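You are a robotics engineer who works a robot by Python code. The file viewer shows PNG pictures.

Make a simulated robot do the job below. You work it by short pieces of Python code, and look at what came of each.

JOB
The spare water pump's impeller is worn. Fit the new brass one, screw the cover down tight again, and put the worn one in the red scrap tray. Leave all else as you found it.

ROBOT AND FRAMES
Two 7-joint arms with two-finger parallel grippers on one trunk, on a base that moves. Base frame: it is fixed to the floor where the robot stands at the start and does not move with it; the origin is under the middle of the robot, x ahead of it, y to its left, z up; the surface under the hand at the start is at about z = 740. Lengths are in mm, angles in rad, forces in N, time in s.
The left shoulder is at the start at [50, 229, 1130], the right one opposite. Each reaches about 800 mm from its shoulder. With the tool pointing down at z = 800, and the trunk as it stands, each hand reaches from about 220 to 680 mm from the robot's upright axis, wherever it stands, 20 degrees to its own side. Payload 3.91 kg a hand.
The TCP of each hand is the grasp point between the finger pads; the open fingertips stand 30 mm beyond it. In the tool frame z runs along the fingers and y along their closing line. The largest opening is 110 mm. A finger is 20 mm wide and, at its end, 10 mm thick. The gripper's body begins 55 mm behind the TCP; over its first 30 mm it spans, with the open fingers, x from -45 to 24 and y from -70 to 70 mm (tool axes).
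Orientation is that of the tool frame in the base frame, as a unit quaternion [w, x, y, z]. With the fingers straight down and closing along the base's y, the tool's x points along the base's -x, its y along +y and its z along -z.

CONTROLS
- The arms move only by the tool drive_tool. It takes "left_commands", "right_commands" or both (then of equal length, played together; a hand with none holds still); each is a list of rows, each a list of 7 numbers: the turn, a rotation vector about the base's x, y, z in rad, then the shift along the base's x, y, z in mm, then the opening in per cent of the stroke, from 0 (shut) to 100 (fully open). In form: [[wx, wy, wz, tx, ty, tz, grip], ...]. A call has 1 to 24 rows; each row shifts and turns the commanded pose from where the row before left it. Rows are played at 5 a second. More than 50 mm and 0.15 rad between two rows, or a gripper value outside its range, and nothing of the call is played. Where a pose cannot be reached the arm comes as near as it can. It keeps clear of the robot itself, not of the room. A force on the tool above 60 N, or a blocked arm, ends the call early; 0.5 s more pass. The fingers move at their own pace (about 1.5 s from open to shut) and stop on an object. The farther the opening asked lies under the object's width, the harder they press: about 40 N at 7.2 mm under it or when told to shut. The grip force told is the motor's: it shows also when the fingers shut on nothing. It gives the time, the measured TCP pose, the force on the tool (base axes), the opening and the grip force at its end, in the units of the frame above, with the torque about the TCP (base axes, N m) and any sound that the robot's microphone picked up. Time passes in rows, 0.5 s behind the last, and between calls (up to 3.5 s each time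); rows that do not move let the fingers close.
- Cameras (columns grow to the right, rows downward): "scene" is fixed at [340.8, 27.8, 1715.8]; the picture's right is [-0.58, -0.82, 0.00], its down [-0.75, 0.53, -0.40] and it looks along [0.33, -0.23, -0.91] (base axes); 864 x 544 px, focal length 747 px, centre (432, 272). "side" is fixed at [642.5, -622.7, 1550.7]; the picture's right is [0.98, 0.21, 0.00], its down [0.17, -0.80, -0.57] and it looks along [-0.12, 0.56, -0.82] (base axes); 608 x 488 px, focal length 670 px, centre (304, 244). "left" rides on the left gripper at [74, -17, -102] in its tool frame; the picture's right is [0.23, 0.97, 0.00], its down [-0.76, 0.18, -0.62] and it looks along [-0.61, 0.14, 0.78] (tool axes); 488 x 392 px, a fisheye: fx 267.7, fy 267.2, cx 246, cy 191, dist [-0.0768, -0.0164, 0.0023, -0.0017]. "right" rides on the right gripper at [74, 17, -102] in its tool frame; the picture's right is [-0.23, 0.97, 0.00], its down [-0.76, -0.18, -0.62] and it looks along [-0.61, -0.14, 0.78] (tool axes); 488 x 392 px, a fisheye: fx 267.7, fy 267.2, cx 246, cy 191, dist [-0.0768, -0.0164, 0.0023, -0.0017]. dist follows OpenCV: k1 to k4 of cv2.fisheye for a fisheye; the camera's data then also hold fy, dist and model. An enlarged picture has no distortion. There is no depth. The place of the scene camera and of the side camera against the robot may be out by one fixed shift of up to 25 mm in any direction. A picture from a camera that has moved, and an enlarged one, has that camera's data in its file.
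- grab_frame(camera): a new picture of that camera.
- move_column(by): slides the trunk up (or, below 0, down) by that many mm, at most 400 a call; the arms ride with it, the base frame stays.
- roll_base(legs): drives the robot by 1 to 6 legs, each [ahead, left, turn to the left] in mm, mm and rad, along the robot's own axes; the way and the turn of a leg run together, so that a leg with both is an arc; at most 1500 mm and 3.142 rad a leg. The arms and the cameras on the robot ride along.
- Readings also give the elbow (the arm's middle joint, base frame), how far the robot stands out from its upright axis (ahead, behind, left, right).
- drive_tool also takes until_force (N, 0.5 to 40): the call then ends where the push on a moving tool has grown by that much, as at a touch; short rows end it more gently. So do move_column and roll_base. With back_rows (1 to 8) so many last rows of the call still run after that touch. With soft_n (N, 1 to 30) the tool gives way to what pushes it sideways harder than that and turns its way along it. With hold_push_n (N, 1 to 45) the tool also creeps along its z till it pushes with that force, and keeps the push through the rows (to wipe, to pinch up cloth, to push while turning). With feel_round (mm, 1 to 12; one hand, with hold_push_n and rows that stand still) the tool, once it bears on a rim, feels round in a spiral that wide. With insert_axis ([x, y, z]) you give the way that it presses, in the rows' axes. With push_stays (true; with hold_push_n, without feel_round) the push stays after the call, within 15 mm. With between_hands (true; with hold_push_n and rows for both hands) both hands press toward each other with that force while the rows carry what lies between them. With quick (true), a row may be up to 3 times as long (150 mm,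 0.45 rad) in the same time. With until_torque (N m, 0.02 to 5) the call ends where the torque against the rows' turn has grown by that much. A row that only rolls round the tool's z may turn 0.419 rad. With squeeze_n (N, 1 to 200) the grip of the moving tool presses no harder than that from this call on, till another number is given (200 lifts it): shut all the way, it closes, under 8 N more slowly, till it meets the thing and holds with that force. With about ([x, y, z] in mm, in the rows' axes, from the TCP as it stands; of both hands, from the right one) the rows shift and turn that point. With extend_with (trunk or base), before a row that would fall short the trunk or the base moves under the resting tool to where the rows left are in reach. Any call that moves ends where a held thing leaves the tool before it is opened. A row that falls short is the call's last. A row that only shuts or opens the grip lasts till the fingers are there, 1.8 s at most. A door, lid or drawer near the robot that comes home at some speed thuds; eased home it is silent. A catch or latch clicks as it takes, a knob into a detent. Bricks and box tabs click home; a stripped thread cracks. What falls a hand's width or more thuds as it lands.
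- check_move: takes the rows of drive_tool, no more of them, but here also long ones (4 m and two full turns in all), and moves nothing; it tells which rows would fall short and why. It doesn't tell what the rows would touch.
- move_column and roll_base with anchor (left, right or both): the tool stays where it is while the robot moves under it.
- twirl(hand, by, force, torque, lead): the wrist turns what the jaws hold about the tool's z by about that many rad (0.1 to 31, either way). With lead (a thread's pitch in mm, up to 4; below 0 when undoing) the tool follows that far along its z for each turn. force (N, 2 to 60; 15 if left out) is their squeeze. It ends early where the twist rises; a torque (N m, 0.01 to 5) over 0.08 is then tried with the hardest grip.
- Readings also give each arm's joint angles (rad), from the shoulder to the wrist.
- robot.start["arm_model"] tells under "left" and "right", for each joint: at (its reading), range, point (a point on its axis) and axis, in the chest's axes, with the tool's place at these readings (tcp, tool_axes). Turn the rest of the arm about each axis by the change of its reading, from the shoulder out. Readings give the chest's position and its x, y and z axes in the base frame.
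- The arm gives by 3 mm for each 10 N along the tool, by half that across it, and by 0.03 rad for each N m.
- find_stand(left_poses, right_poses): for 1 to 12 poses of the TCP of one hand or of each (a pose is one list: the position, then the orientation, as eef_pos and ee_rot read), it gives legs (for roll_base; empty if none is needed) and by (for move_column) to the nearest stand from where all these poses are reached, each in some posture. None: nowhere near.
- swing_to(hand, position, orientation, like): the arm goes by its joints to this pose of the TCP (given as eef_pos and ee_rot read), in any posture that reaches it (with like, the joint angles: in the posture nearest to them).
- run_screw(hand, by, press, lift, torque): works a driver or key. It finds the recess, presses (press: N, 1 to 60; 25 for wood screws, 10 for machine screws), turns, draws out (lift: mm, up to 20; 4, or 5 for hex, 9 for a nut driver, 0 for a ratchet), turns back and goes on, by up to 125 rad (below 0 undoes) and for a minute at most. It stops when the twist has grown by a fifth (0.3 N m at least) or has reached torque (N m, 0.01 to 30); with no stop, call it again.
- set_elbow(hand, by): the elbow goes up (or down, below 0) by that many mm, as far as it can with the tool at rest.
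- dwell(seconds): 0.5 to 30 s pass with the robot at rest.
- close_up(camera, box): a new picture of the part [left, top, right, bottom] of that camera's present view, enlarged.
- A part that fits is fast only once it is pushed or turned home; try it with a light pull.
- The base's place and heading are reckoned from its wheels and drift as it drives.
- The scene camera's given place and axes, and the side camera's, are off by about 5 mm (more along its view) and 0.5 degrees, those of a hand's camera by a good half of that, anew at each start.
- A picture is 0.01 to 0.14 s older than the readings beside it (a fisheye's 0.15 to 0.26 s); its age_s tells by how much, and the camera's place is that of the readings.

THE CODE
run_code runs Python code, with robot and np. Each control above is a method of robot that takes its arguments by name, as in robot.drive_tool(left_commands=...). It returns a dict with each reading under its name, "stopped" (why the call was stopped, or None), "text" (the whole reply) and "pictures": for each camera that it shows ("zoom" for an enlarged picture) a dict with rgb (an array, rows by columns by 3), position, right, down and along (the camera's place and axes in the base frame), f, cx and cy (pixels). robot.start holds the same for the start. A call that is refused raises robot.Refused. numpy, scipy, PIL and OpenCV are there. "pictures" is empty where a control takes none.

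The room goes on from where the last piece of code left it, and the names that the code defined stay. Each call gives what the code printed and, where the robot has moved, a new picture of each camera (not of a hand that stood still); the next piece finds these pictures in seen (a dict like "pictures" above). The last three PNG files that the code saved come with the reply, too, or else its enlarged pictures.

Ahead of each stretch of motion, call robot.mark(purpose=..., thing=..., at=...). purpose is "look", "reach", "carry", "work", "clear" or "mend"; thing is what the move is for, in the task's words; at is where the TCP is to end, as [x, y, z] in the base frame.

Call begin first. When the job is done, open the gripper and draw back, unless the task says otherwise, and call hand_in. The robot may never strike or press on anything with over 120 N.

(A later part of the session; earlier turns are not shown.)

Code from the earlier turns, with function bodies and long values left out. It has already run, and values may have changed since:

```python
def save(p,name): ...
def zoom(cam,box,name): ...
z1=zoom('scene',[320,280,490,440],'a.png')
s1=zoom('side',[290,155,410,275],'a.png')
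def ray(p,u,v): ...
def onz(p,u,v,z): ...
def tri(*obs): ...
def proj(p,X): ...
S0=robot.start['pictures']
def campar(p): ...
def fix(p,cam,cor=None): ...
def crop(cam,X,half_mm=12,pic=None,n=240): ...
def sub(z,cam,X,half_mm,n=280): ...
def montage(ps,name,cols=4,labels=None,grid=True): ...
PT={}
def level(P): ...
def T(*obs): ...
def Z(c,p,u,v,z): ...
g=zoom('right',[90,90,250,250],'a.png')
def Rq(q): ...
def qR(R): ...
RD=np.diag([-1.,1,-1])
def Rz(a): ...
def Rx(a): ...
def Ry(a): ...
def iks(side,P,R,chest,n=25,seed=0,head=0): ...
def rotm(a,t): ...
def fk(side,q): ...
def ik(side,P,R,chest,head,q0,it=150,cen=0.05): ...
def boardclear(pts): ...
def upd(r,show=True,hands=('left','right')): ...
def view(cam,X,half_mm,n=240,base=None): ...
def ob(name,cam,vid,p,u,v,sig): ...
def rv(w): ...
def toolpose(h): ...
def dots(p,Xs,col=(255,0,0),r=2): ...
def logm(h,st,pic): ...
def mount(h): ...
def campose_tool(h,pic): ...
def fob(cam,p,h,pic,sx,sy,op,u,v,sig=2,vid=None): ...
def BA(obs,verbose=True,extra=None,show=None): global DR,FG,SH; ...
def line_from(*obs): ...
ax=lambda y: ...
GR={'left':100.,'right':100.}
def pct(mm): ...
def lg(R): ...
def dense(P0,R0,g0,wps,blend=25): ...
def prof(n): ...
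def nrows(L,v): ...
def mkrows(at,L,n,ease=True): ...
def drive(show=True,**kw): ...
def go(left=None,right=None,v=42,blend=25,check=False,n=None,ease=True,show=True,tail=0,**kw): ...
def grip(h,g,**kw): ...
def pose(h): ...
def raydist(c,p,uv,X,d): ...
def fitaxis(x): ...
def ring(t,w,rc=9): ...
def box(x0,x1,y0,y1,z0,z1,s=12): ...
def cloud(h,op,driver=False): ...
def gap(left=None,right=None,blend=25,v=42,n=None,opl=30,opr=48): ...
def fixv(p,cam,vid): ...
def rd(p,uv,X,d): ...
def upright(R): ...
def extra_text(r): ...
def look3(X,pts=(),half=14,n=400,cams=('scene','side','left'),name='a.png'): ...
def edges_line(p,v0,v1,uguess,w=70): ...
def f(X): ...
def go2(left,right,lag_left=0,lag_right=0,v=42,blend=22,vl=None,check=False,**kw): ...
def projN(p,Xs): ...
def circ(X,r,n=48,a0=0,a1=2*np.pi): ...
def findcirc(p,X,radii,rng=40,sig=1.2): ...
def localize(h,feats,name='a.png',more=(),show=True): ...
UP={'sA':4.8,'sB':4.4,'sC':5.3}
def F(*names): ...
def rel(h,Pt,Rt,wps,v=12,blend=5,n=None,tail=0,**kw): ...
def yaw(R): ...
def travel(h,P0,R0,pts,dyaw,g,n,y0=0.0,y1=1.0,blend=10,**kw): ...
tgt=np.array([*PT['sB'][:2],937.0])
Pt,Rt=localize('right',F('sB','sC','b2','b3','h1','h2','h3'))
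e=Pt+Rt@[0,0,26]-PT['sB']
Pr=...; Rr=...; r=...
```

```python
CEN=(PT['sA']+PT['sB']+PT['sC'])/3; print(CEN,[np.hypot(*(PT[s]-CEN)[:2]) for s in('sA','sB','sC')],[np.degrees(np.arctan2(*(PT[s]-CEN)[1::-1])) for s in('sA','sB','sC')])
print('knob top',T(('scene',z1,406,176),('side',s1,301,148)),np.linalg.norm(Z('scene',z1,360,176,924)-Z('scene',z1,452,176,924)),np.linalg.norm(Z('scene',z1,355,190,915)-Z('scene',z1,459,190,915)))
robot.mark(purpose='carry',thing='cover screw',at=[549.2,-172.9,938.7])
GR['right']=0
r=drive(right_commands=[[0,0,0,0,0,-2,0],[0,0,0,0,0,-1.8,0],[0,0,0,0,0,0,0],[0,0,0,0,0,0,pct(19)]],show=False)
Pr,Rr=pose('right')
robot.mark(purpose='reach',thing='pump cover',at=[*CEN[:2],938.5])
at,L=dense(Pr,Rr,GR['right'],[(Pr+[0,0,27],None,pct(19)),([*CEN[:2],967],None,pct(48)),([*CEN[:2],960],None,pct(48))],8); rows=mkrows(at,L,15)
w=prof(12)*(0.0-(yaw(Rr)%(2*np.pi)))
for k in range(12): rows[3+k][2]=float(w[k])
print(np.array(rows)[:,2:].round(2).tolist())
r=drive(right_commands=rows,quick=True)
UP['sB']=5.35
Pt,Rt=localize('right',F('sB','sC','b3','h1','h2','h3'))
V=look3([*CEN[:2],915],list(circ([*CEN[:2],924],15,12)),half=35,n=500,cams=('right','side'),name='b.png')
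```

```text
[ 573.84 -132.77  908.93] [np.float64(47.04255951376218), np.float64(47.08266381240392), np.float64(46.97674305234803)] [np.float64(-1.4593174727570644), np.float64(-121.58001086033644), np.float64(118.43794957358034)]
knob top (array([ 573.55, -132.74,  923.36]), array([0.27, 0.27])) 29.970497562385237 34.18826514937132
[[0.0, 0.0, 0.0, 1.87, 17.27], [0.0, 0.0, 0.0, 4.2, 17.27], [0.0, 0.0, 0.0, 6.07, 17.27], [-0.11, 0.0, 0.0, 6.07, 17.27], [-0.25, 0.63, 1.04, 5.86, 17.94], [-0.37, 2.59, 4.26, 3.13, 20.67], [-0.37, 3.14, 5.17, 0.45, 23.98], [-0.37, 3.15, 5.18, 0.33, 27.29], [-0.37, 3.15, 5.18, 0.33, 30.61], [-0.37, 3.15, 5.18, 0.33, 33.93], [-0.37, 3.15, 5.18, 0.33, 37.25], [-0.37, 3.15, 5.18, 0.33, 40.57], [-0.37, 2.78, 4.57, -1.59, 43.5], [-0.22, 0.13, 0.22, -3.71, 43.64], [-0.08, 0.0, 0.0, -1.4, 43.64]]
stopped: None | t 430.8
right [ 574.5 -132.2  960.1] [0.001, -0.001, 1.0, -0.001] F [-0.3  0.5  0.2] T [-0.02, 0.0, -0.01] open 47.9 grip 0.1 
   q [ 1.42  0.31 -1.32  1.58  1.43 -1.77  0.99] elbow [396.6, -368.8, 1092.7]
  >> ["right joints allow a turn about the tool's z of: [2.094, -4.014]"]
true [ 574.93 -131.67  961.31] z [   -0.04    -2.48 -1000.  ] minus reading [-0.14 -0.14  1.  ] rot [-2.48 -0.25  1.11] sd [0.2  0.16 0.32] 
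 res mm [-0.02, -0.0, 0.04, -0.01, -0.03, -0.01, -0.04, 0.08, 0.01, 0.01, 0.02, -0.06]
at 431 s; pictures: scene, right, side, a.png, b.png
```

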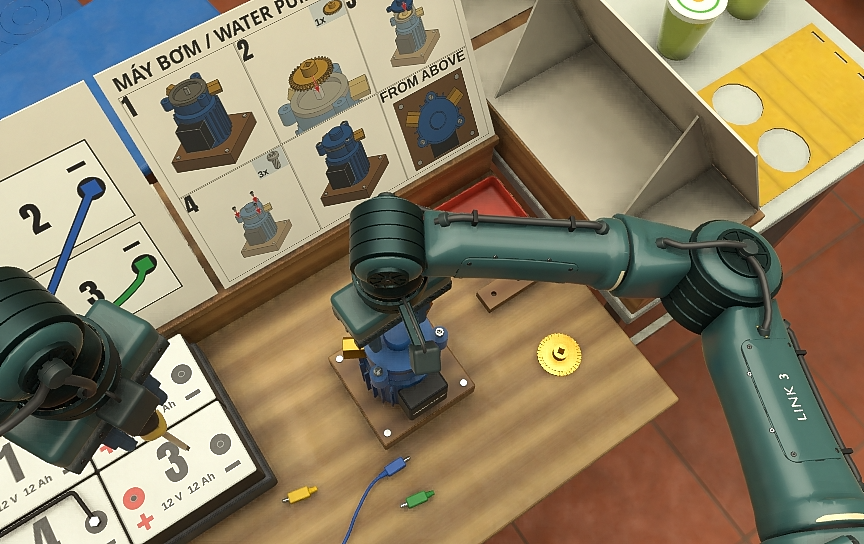

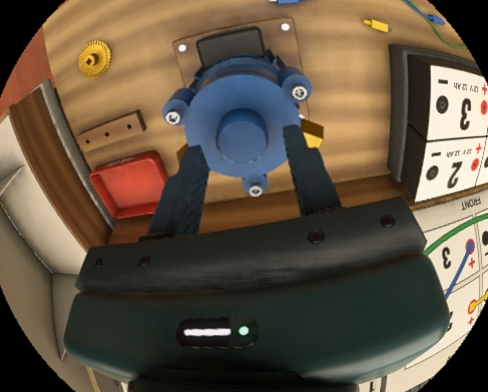

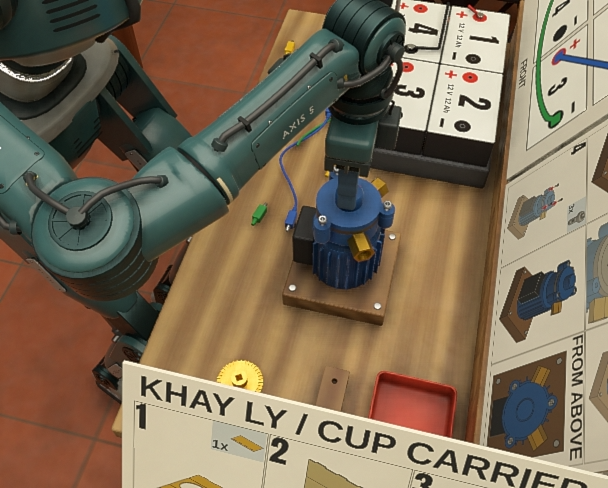

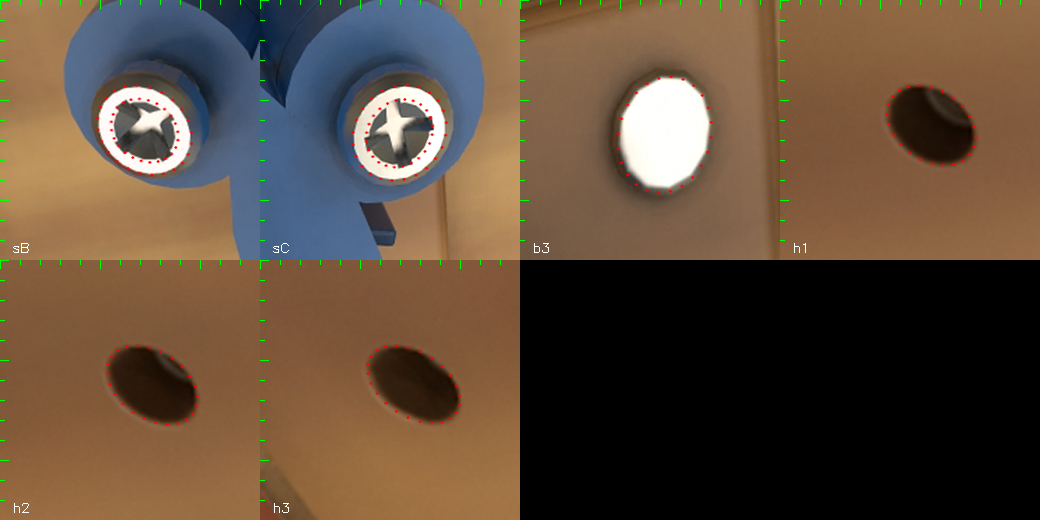

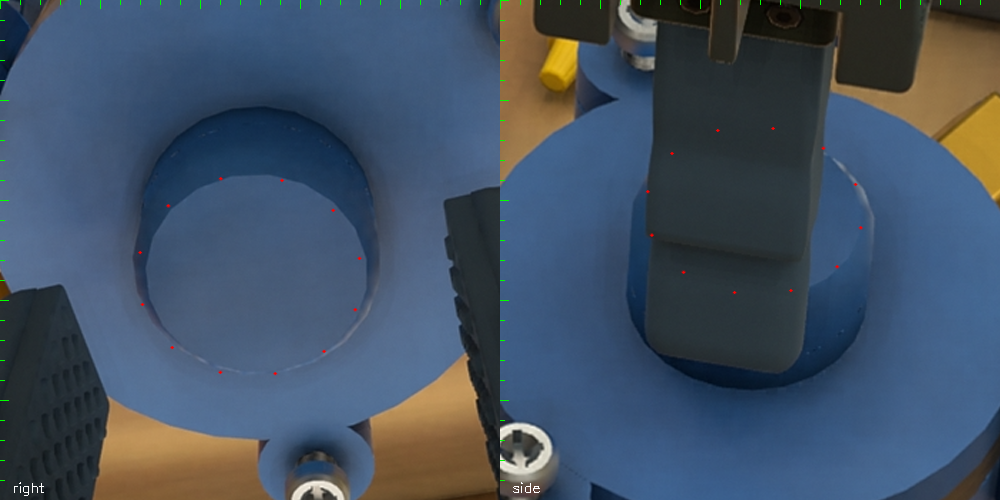

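```python
r=rel('right',Pt,Rt,[([*CEN[:2],938.0],upright(Rt),pct(44))],v=9,show=False)
r=grip('right',0,squeeze_n=30)
COV_PICK=localize('right',F('sB','sC','b3','h1','h2','h3'))
robot.mark(purpose='carry',thing='pump cover',at=[*CEN[:2],950])
r=drive(right_commands=[[0,0,0,0,0,s,0] for s in(1,1.5,2,2,2,2,2)],until_force=8)
V=look3([*CEN[:2],910],[],half=65,n=600,cams=('right','side','left'),name='b.png')
```

```text
stopped: None | t 432.5
right [ 571.6 -131.9  938.3] [0.003, -0.002, 1.0, 0.003] F [ 0.9  0.1 -0.2] T [0.01, -0.03, 0.01] open 34.0 grip 27.5 
   q [ 1.38  0.33 -1.34  1.6   1.39 -1.73  0.99] elbow [389.7, -371.2, 1079.8]
  >> ["right joints allow a turn about the tool's z of: [2.094, -4.014]"]
true [ 572.77 -133.38  937.92] z [   4.18    3.02 -999.99] minus reading [ 0.38 -0.63 -0.24] rot [-1.86  0.62 -1.65] sd [0.19 0.15 0.29] 
 res mm [-0.01, -0.01, 0.1, 0.0, -0.06, 0.02, -0.06, 0.04, -0.02, -0.02, 0.06, -0.04]
stopped: stopped in row 7 (right hand): the force on the tool changed by as much as was asked; the commanded pose now lies on the row's line, as far along as the tool got | t 434.3
right [ 572.9 -133.3  941.9] [0.003, -0.002, 1.0, 0.003] F [ 0.6 -0.2 -3.5] T [0.0, 0.02, -0.02] open 34.0 grip 27.7 
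   q [ 1.38  0.33 -1.33  1.6   1.39 -1.74  0.99] elbow [394.8, -368.3, 1080.9]
  >> ["right joints allow a turn about the tool's z of: [2.094, -4.014]", "stopped in row 7 (right hand): the force on the tool changed by as much as was asked; the commanded pose now lies on the row's line, as far along as the tool got"]
at 434 s; pictures: scene, right, side, a.png, b.png
```

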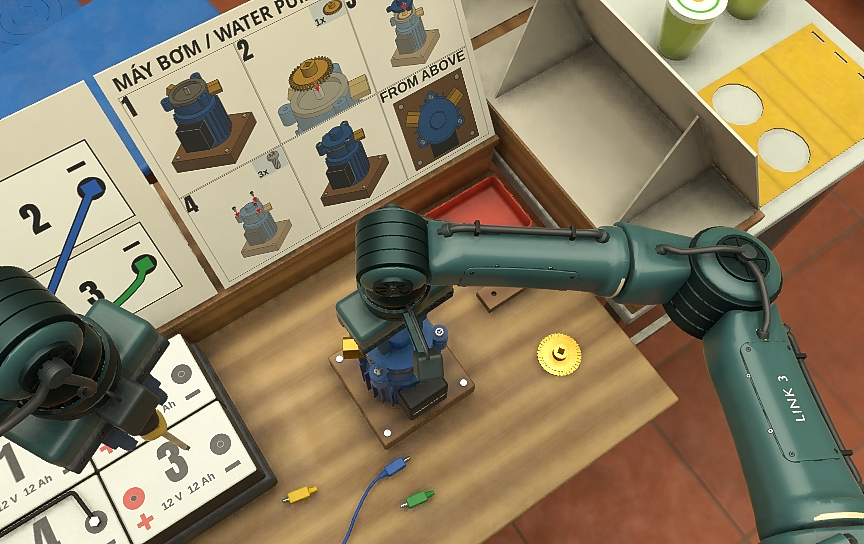

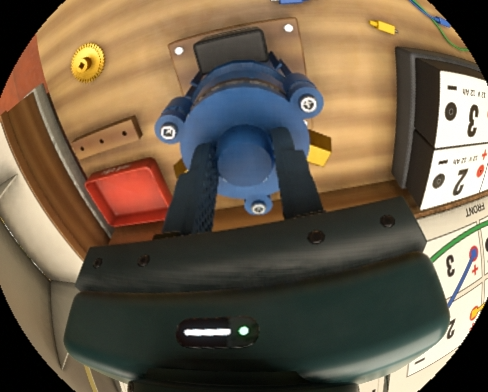

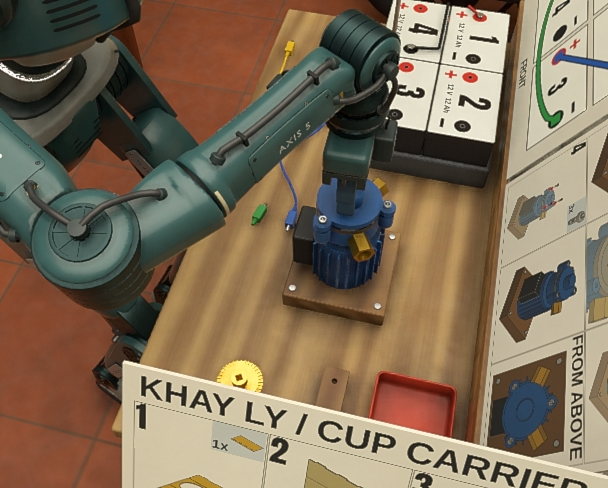

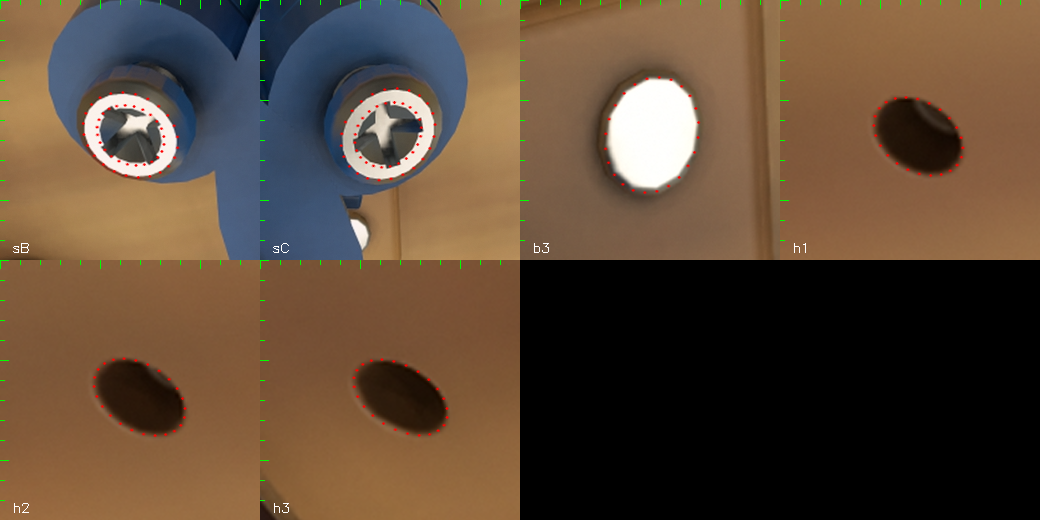

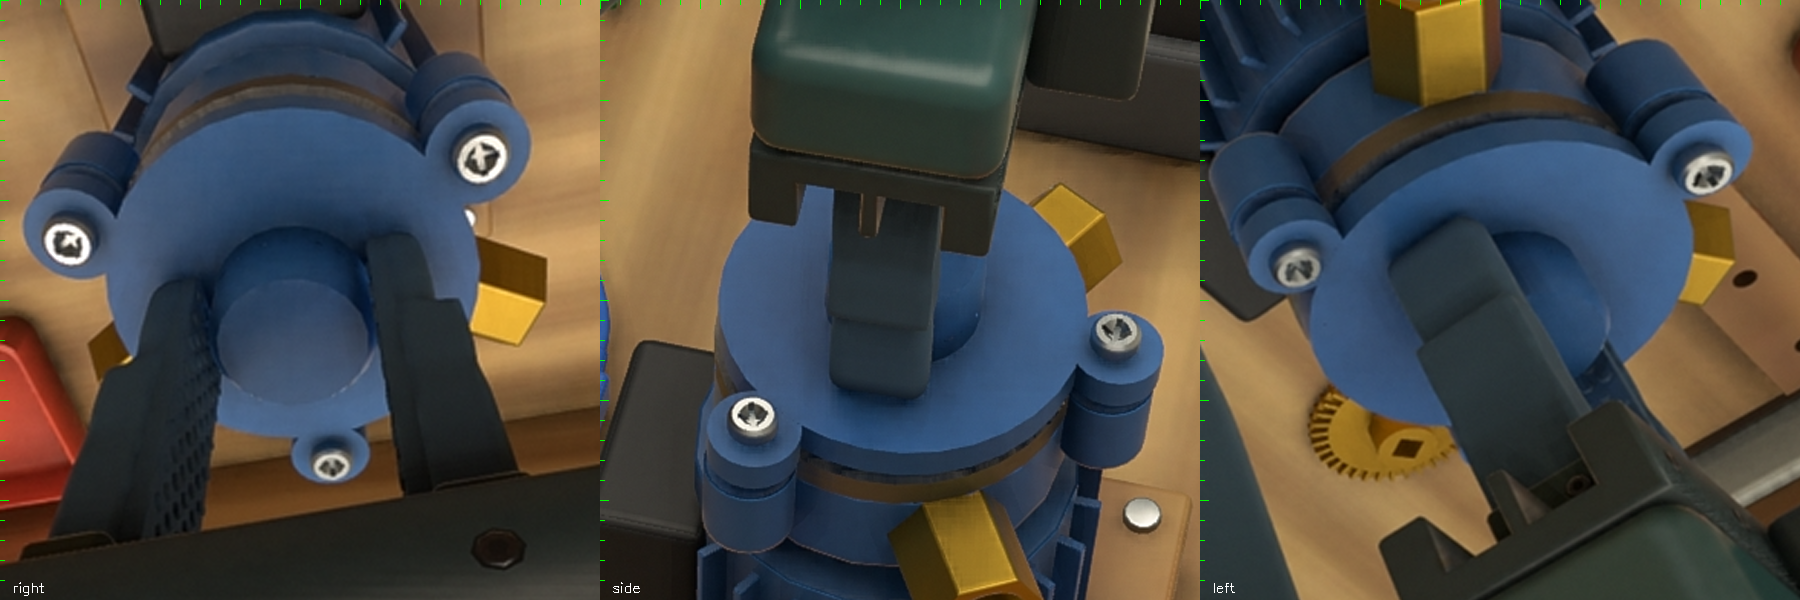

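```python
robot.mark(purpose='mend',thing='pump cover',at=[*CEN[:2],944])
r=drive(right_commands=[[0,0,0,0,0,1.5,0],[0,0,0,0,0,1.5,0]]+[[0,0,0,0,0,0,0]]*4)
print([l for l in r['text'].split('\n') if 'force' in l or 'torque' in l])
ims=[]
for c,n in(('side','sA'),('side','sB'),('left','sA'),('left','sC')):
    p=view(c,PT[n]+[0,0,2],14,n=400,base=robot.grab_frame(camera=c)['pictures'][c]); ims.append(dots(p,[PT[n]+[0,0,k] for k in(0,2,4,6)],r=1))
montage(ims,'a.png')
```

```text
stopped: None | t 435.6
right [ 574.4 -132.8  944.5] [0.001, -0.001, 1.0, 0.003] F [-0.9  0.1 -4.5] T [-0.05, 0.1, 0.02] open 34.0 grip 27.4 
   q [ 1.39  0.33 -1.33  1.6   1.4  -1.75  0.98] elbow [395.3, -370.2, 1083.8]
  >> ["right joints allow a turn about the tool's z of: [2.094, -4.014]"]
['left_contact_force: [0.1, -0.1, -1.3]', 'left_mean force: [-0.22, -0.16, -0.79]', 'left_ft_torque: [0.01, -0.02, 0.02]', 'left_finger_force: 40.1', 'right_contact_force: [-0.9, 0.1, -4.5]', 'right_mean force: [-0.09, 0.15, -4.98]', 'right_ft_torque: [-0.05, 0.1, 0.02]', 'right_finger_force: 27.4']
at 436 s; pictures: scene, side, a.png
```

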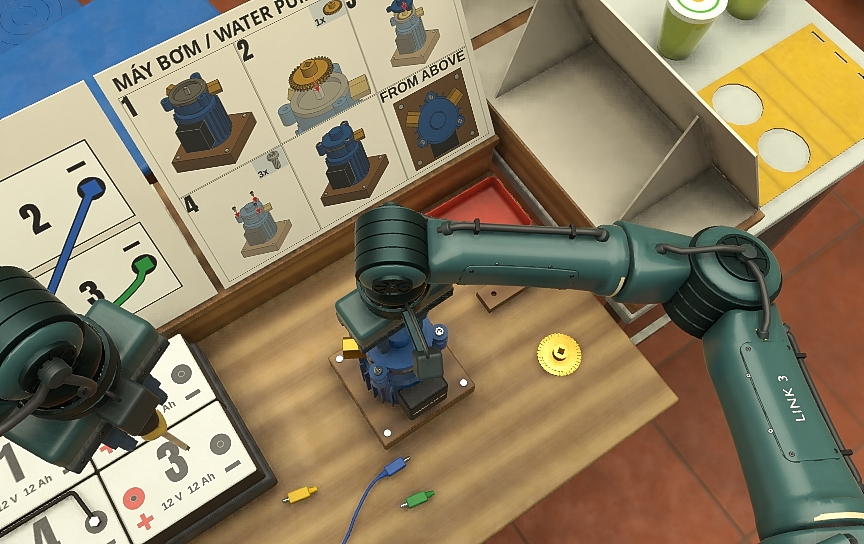

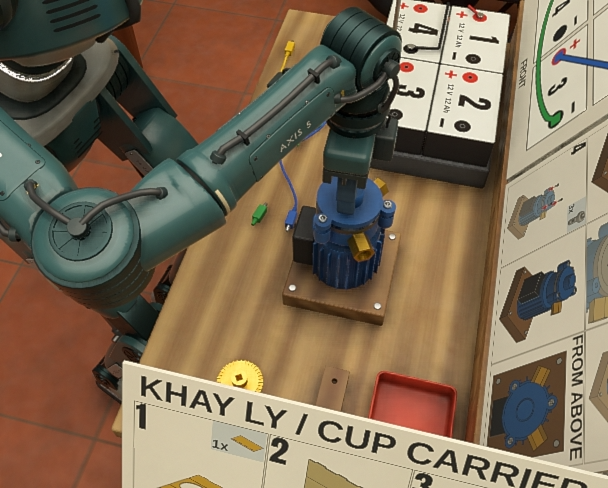

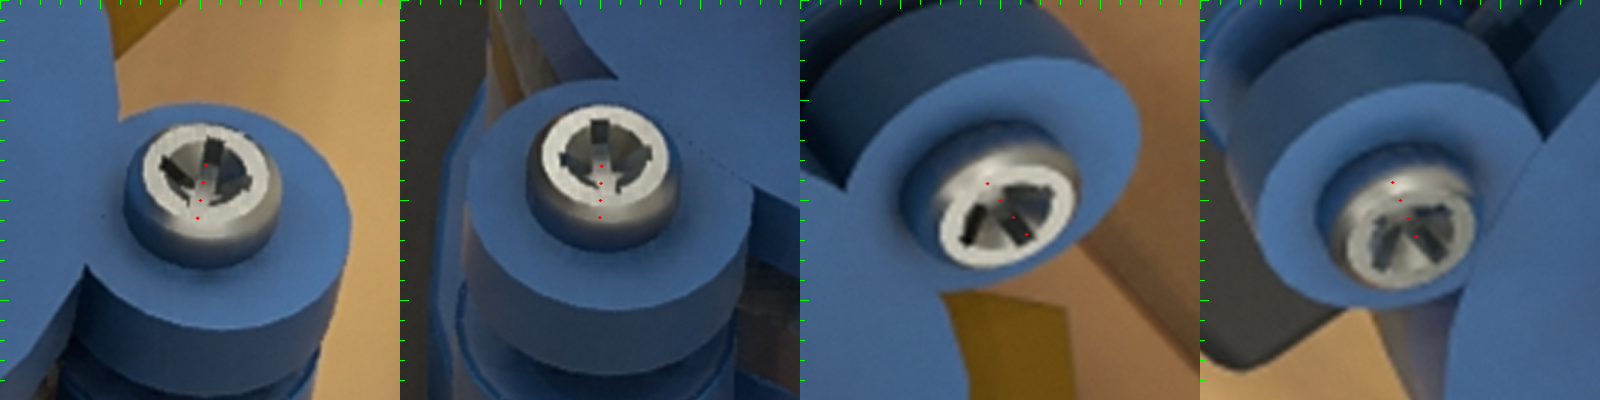

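```python
p1=view('side',CEN+[0,-35,-12],40,n=700,base=robot.grab_frame(camera='side')['pictures']['side'])
p2=view('left',CEN+[0,38,-12],45,n=700,base=robot.grab_frame(camera='left')['pictures']['left'])
montage([p1,p2],'a.png',cols=2)
p3=zoom('scene',[265,45,385,140],'b.png')
p4=zoom('scene',[385,0,450,50],'c.png')
print('box corner',T(('scene',S0['scene'],645,292),('right',g,349,162)) if isinstance(g,dict) else '')
```

```text
box corner (array([ 461.15, -423.89,  860.87]), array([2.63, 2.63]))
at 436 s; pictures: a.png, b.png, c.png
```

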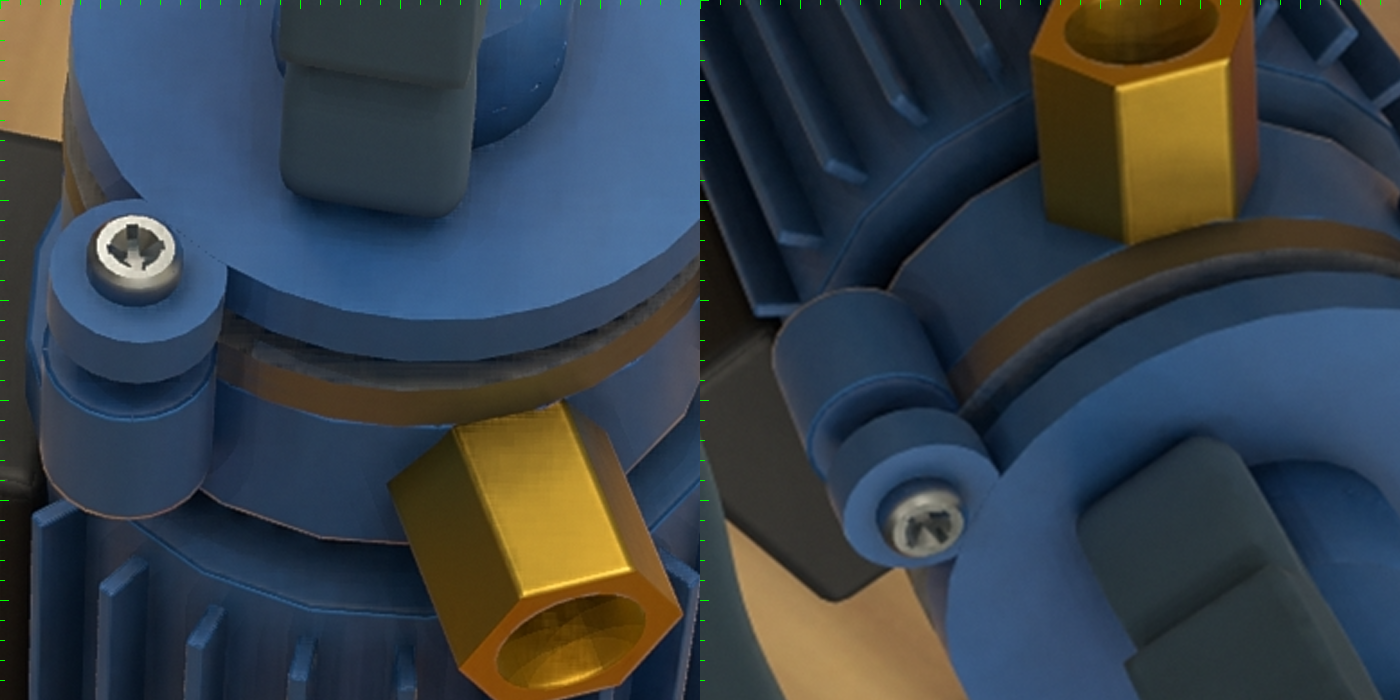

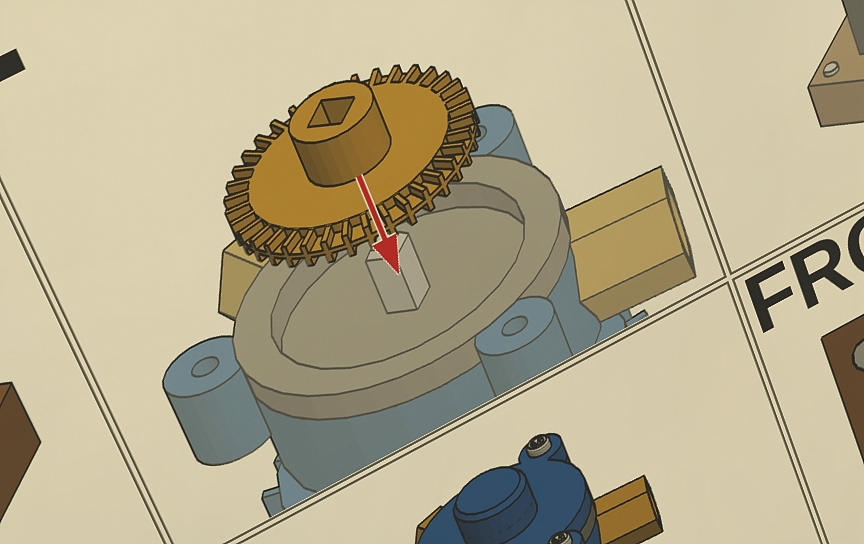

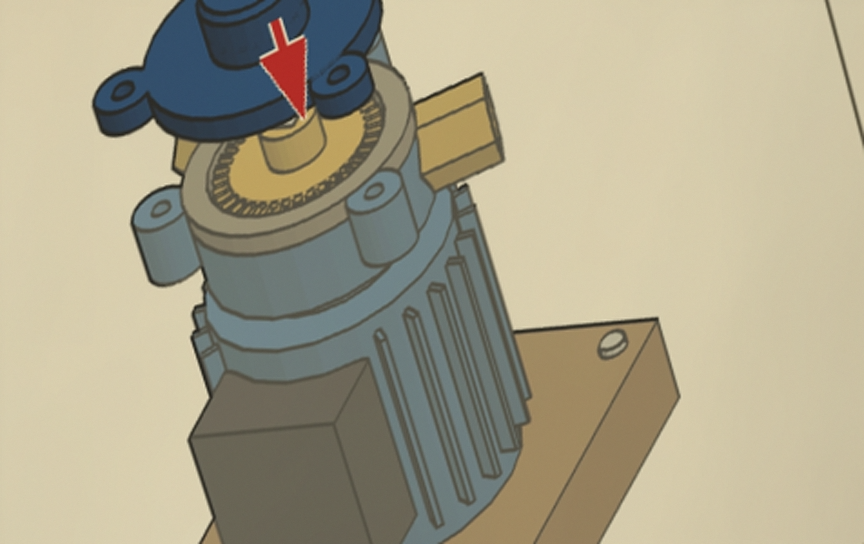

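```python
robot.mark(purpose='mend',thing='pump cover',at=[573,-133,938.5])
r=drive(right_commands=[[0,0,0,0,0,-s,0] for s in(2,2,1.5,1.2,0.8)]+[[0,0,0,0,0,0,0]]*2)
```

```text
stopped: None | t 437.1
right [ 573.3 -132.6  938.2] [0.004, 0.0, 1.0, 0.001] F [-0.8  0.1 -1.2] T [-0.1, -0.09, 0.0] open 34.0 grip 27.3 
   q [ 1.38  0.33 -1.34  1.6   1.38 -1.74  0.99] elbow [392.3, -368.7, 1078.0]
  >> ["right joints allow a turn about the tool's z of: [2.094, -4.014]"]
at 437 s; pictures: scene, right, side
```

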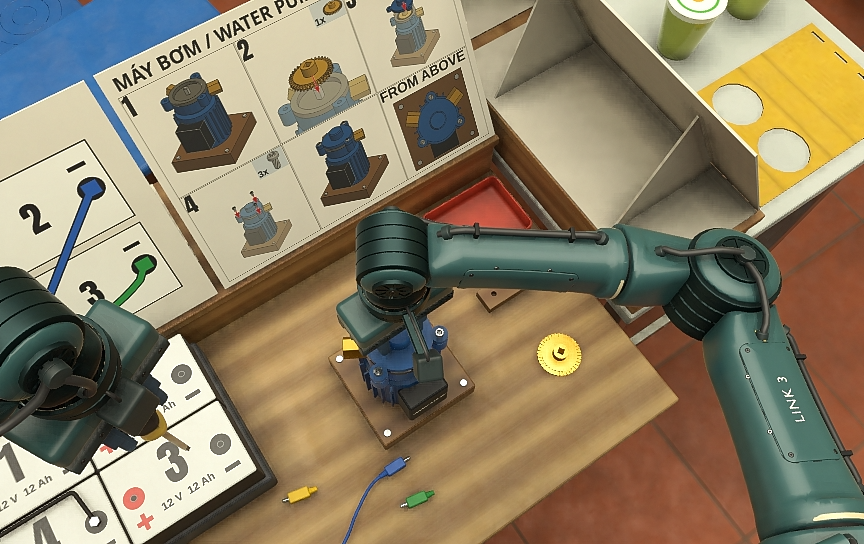

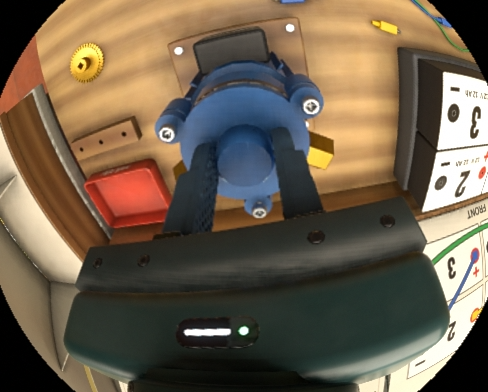

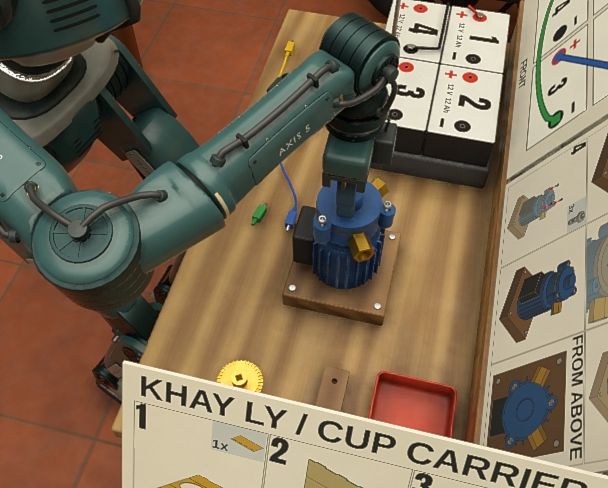

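```python
r=grip('right',pct(43),show=False)
Pr,Rr=pose('right')
robot.mark(purpose='mend',thing='cover screw',at=[620.9,-134,937.5])
RA=Rz(-0.9)@RD
r=go(right=[(Pr+[0,0,24],None,pct(43)),([620.9,-134,963],RA,pct(20)),([620.9,-134,950],RA,pct(19))],v=46,blend=10)
Pt,Rt=localize('right',F('sA','sC','b3','b1','h1','h2'))
ims=[]
for c,n in(('side','sB'),('side','sC'),('scene','sB'),('scene','sC')):
    p=view(c,PT[n]+[0,0,2],14,n=400,base=robot.grab_frame(camera=c)['pictures'][c]); ims.append(dots(p,[PT[n]+[0,0,k] for k in(0,2,4,6)],r=1))
montage(ims,'b.png')
```

```text
stopped: None | t 440.5
right [ 619.7 -134.3  949.6] [-0.004, 0.435, 0.901, 0.001] F [0.2 0.1 0.3] T [0.02, 0.01, 0.02] open 19.2 grip 0.0 
   q [ 1.41  0.22 -1.3   1.35  1.37 -1.76  1.74] elbow [408.1, -342.3, 1086.2]
  >> ["right joints allow a turn about the tool's z of: [1.222, -4.712]"]
true [ 620.08 -134.55  949.32] z [  -9.35    3.29 -999.95] minus reading [ 0.01 -0.11 -0.29] rot [-1.02  2.01 -1.9 ] sd [0.17 0.14 0.24] 
 res mm [0.02, -0.07, -0.01, 0.08, 0.03, -0.02, 0.0, -0.02, -0.02, 0.06, -0.02, -0.02]
at 441 s; pictures: scene, right, side, a.png, b.png
```

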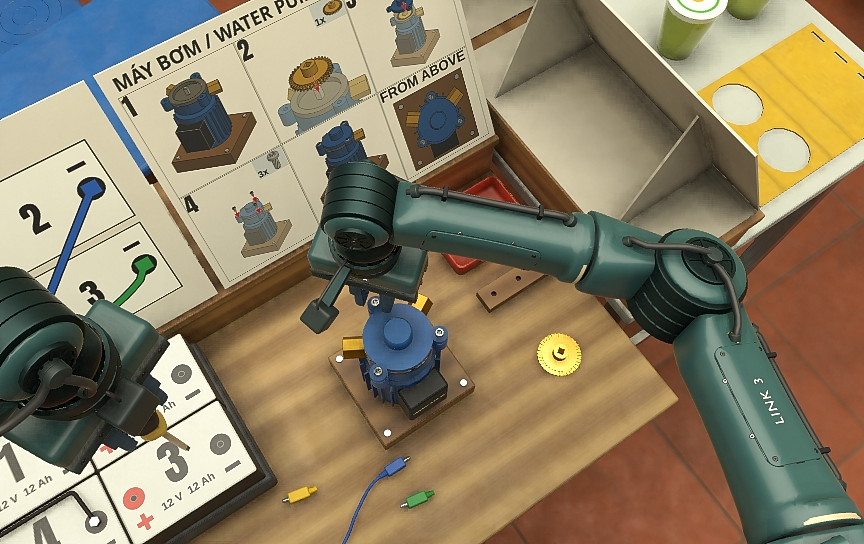

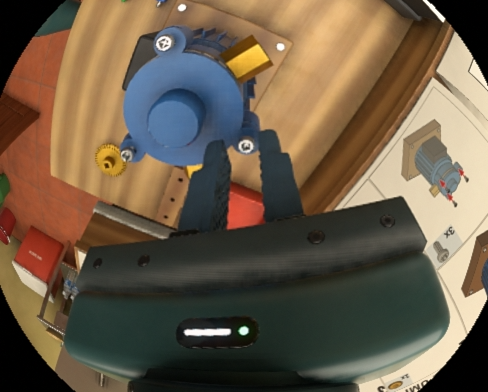

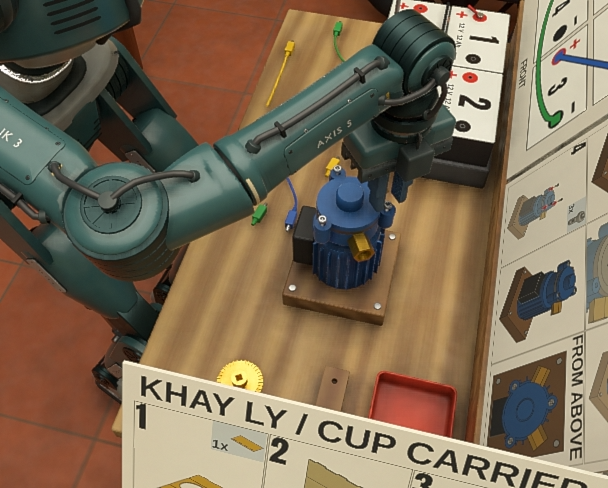

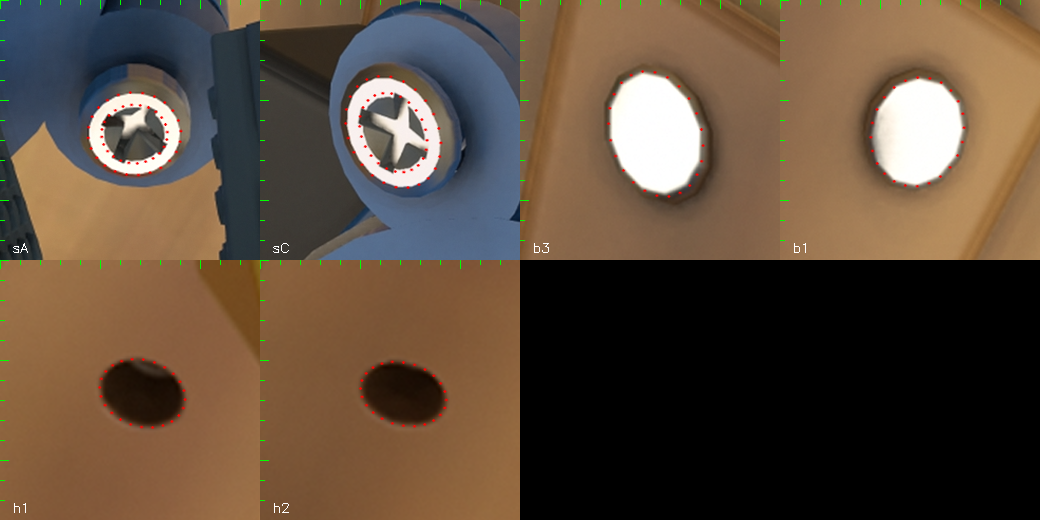

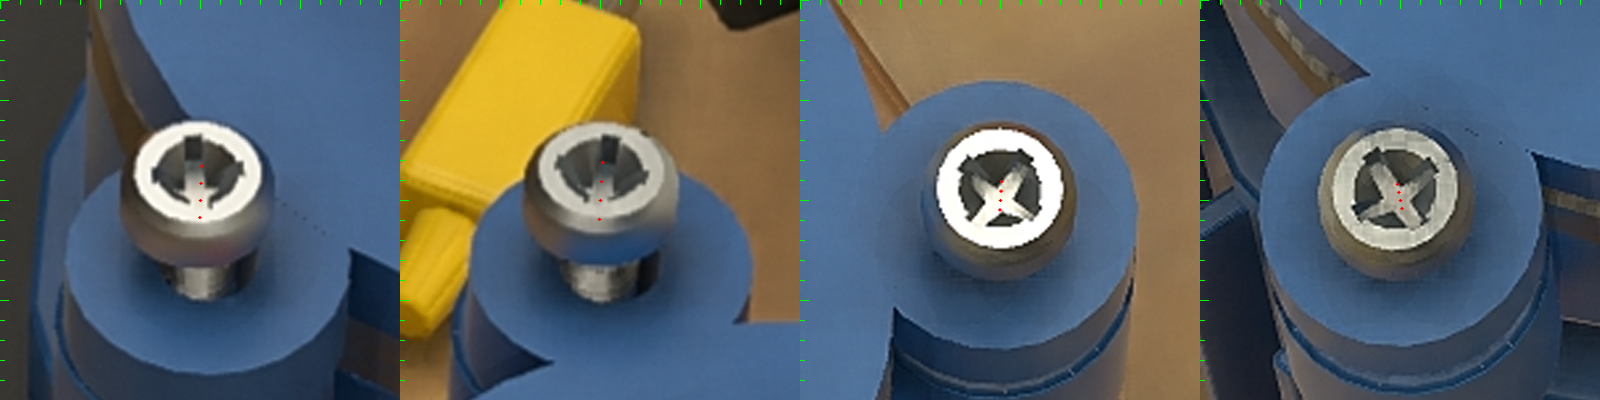

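```python
r=rel('right',Pt,Rt,[([*PT['sA'][:2],937.6],upright(Rt),pct(18))],v=8,show=False)
r=grip('right',0,squeeze_n=14,show=False)
Pt,Rt=localize('right',F('sC','b3','b1','h1','h2')); print(Rt.T@(PT['sA']+[0,0,5.35]-Pt))
robot.mark(purpose='work',thing='cover screw',at=[620.9,-134,955])
w=prof(10)*1.2
r=drive(right_commands=[[0,0,float(a),0,0,float(a)*0.7,0] for a in w])
r=drive(right_commands=[[0,0,0,0,0,s,0] for s in(1,1.5,2,3,3,4,4)],until_force=4)
Pr,Rr=pose('right')
V=look3(Pr+Rr@[0,0,33],[],half=20,n=500,cams=('right','left','side'),name='b.png')
```

```text
true [ 620.32 -133.93  938.1 ] z [   8.13   -0.21 -999.97] minus reading [-0.72 -0.79 -0.18] rot [ 0.28 -3.11 -0.58] sd [0.23 0.17 0.29] 
 res mm [-0.07, 0.04, 0.1, 0.01, -0.02, -0.04, -0.01, 0.03, -0.01, -0.01]
[-0.24  0.26 23.86]
stopped: None | t 444.8
right [ 621.  -132.9  938.2] [0.001, -0.149, 0.989, 0.0] F [-0.8 -3.9 -0.3] T [-0.06, 0.04, -0.07] open 9.5 grip 19.7 
   q [ 1.41  0.23 -1.36  1.35  1.38 -1.71  0.55] elbow [406.4, -342.6, 1091.9]
  >> ["right joints allow a turn about the tool's z of: [2.443, -3.491]"]
stopped: None | t 446.5
right [ 621.7 -133.1  958. ] [0.001, -0.149, 0.989, 0.002] F [-0.5 -0.2  0.6] T [0.01, 0.0, 0.03] open 9.4 grip 19.8 
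   q [ 1.44  0.23 -1.33  1.35  1.4  -1.74  0.55] elbow [411.2, -341.1, 1099.2]
  >> ["right joints allow a turn about the tool's z of: [2.443, -3.491]"]
at 447 s; pictures: scene, right, side, a.png, b.png
```

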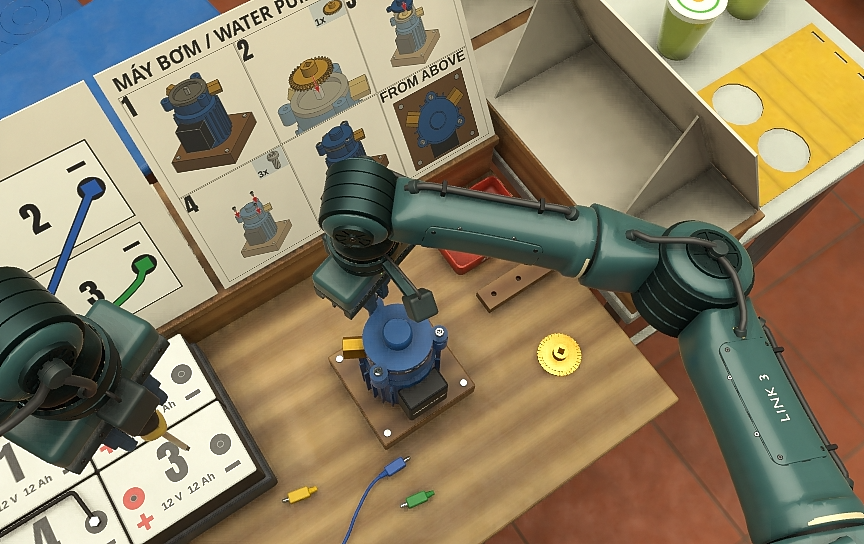

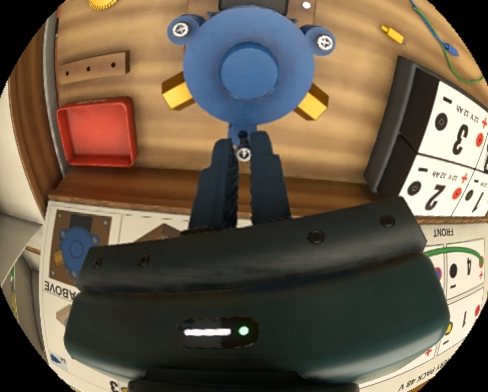

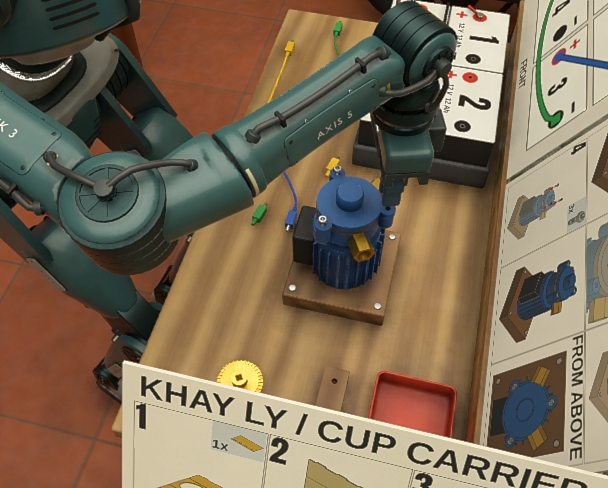

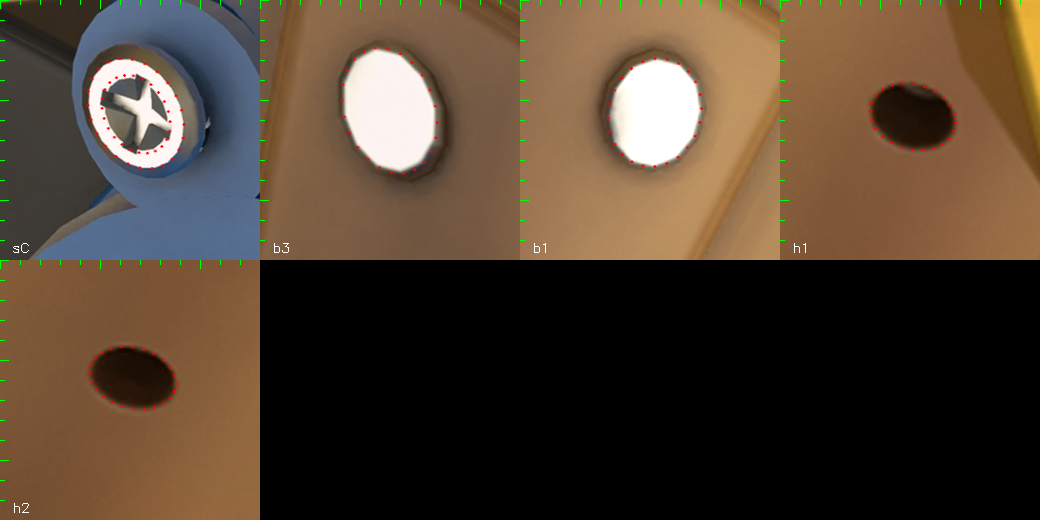

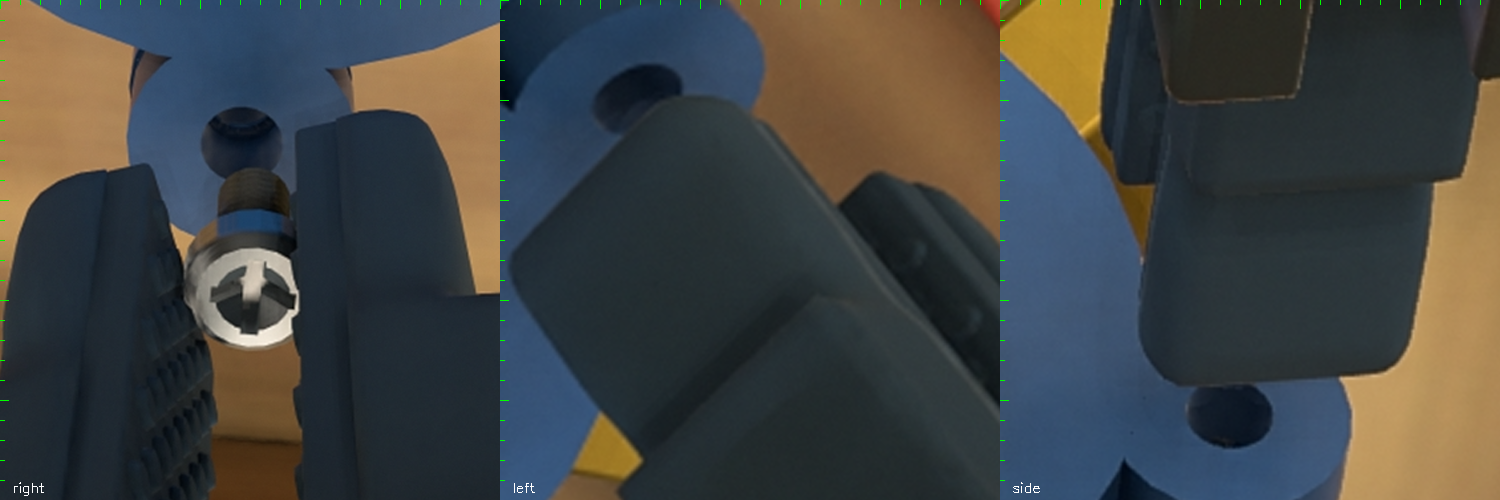

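```python
def intool(h,p,uv,zt,base=None):
    """point of the tool frame at depth zt seen at pixel uv of a hand-camera crop"""
    P0,R0=campose_tool(h,p); o,d=ray(fix(p,h),*uv); o=R0.T@(o-P0); d=R0.T@d; return o+d*(zt-o[2])/d[2]
hd=intool('right',V['right'],(250,298),23.9); print('head',hd)
for L in(15,16,17,18): print(L,intool('right',V['right'],(254.5,168),23.9+L))
print(intool('right',V['right'],(218,205),36),intool('right',V['right'],(290,205),36))
RH=Rz(0.3)@RD
robot.mark(purpose='carry',thing='cover screw',at=[594.5,-301.9,788])
w=[([618,-160,968],RH,0),([598,-290,950],RH,0),([594.5,-301.9,840],RH,0),([594.5,-301.9,801],RH,0)]
go(right=w,check=True)
r=go(right=w,blend=45,v=38)
Pt,Rt=localize('right',F('h2','h3','b4','b2'))
V=look3(Pt+Rt@[0,0,38],[],half=18,n=500,cams=('right','side'),name='b.png')
```

```text
head [ 0.61  0.12 23.9 ]
15 [ 3.61  1.16 38.9 ]
16 [ 3.11  1.04 39.9 ]
17 [ 2.61  0.91 40.9 ]
18 [ 2.11  0.79 41.9 ]
[ 2.56 -2.11 36.  ] [ 1.21  3.52 36.  ]
10 rows: every row is in reach
stopped: None | t 449.1
right [ 594.5 -300.7  799.6] [0.001, -0.149, 0.989, 0.001] F [-0.7  0.2 -0.7] T [0.02, 0.02, 0.06] open 9.4 grip 19.2 
   q [ 1.17  0.6  -1.39  1.38  1.26 -1.46  0.23] elbow [324.9, -434.4, 1027.9]
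  >> ["right joints allow a turn about the tool's z of: [2.793, -3.142]"]
true [ 594.74 -302.71  801.97] z [    1.43     1.22 -1000.  ] minus reading [ 0.74 -1.12  2.25] rot [-0.55 -0.37  0.32] sd [0.21 0.26 0.21] 
 res mm [-0.06, -0.0, -0.01, 0.01, 0.07, -0.03, -0.0, 0.05]
at 449 s; pictures: scene, right, side, a.png, b.png
```

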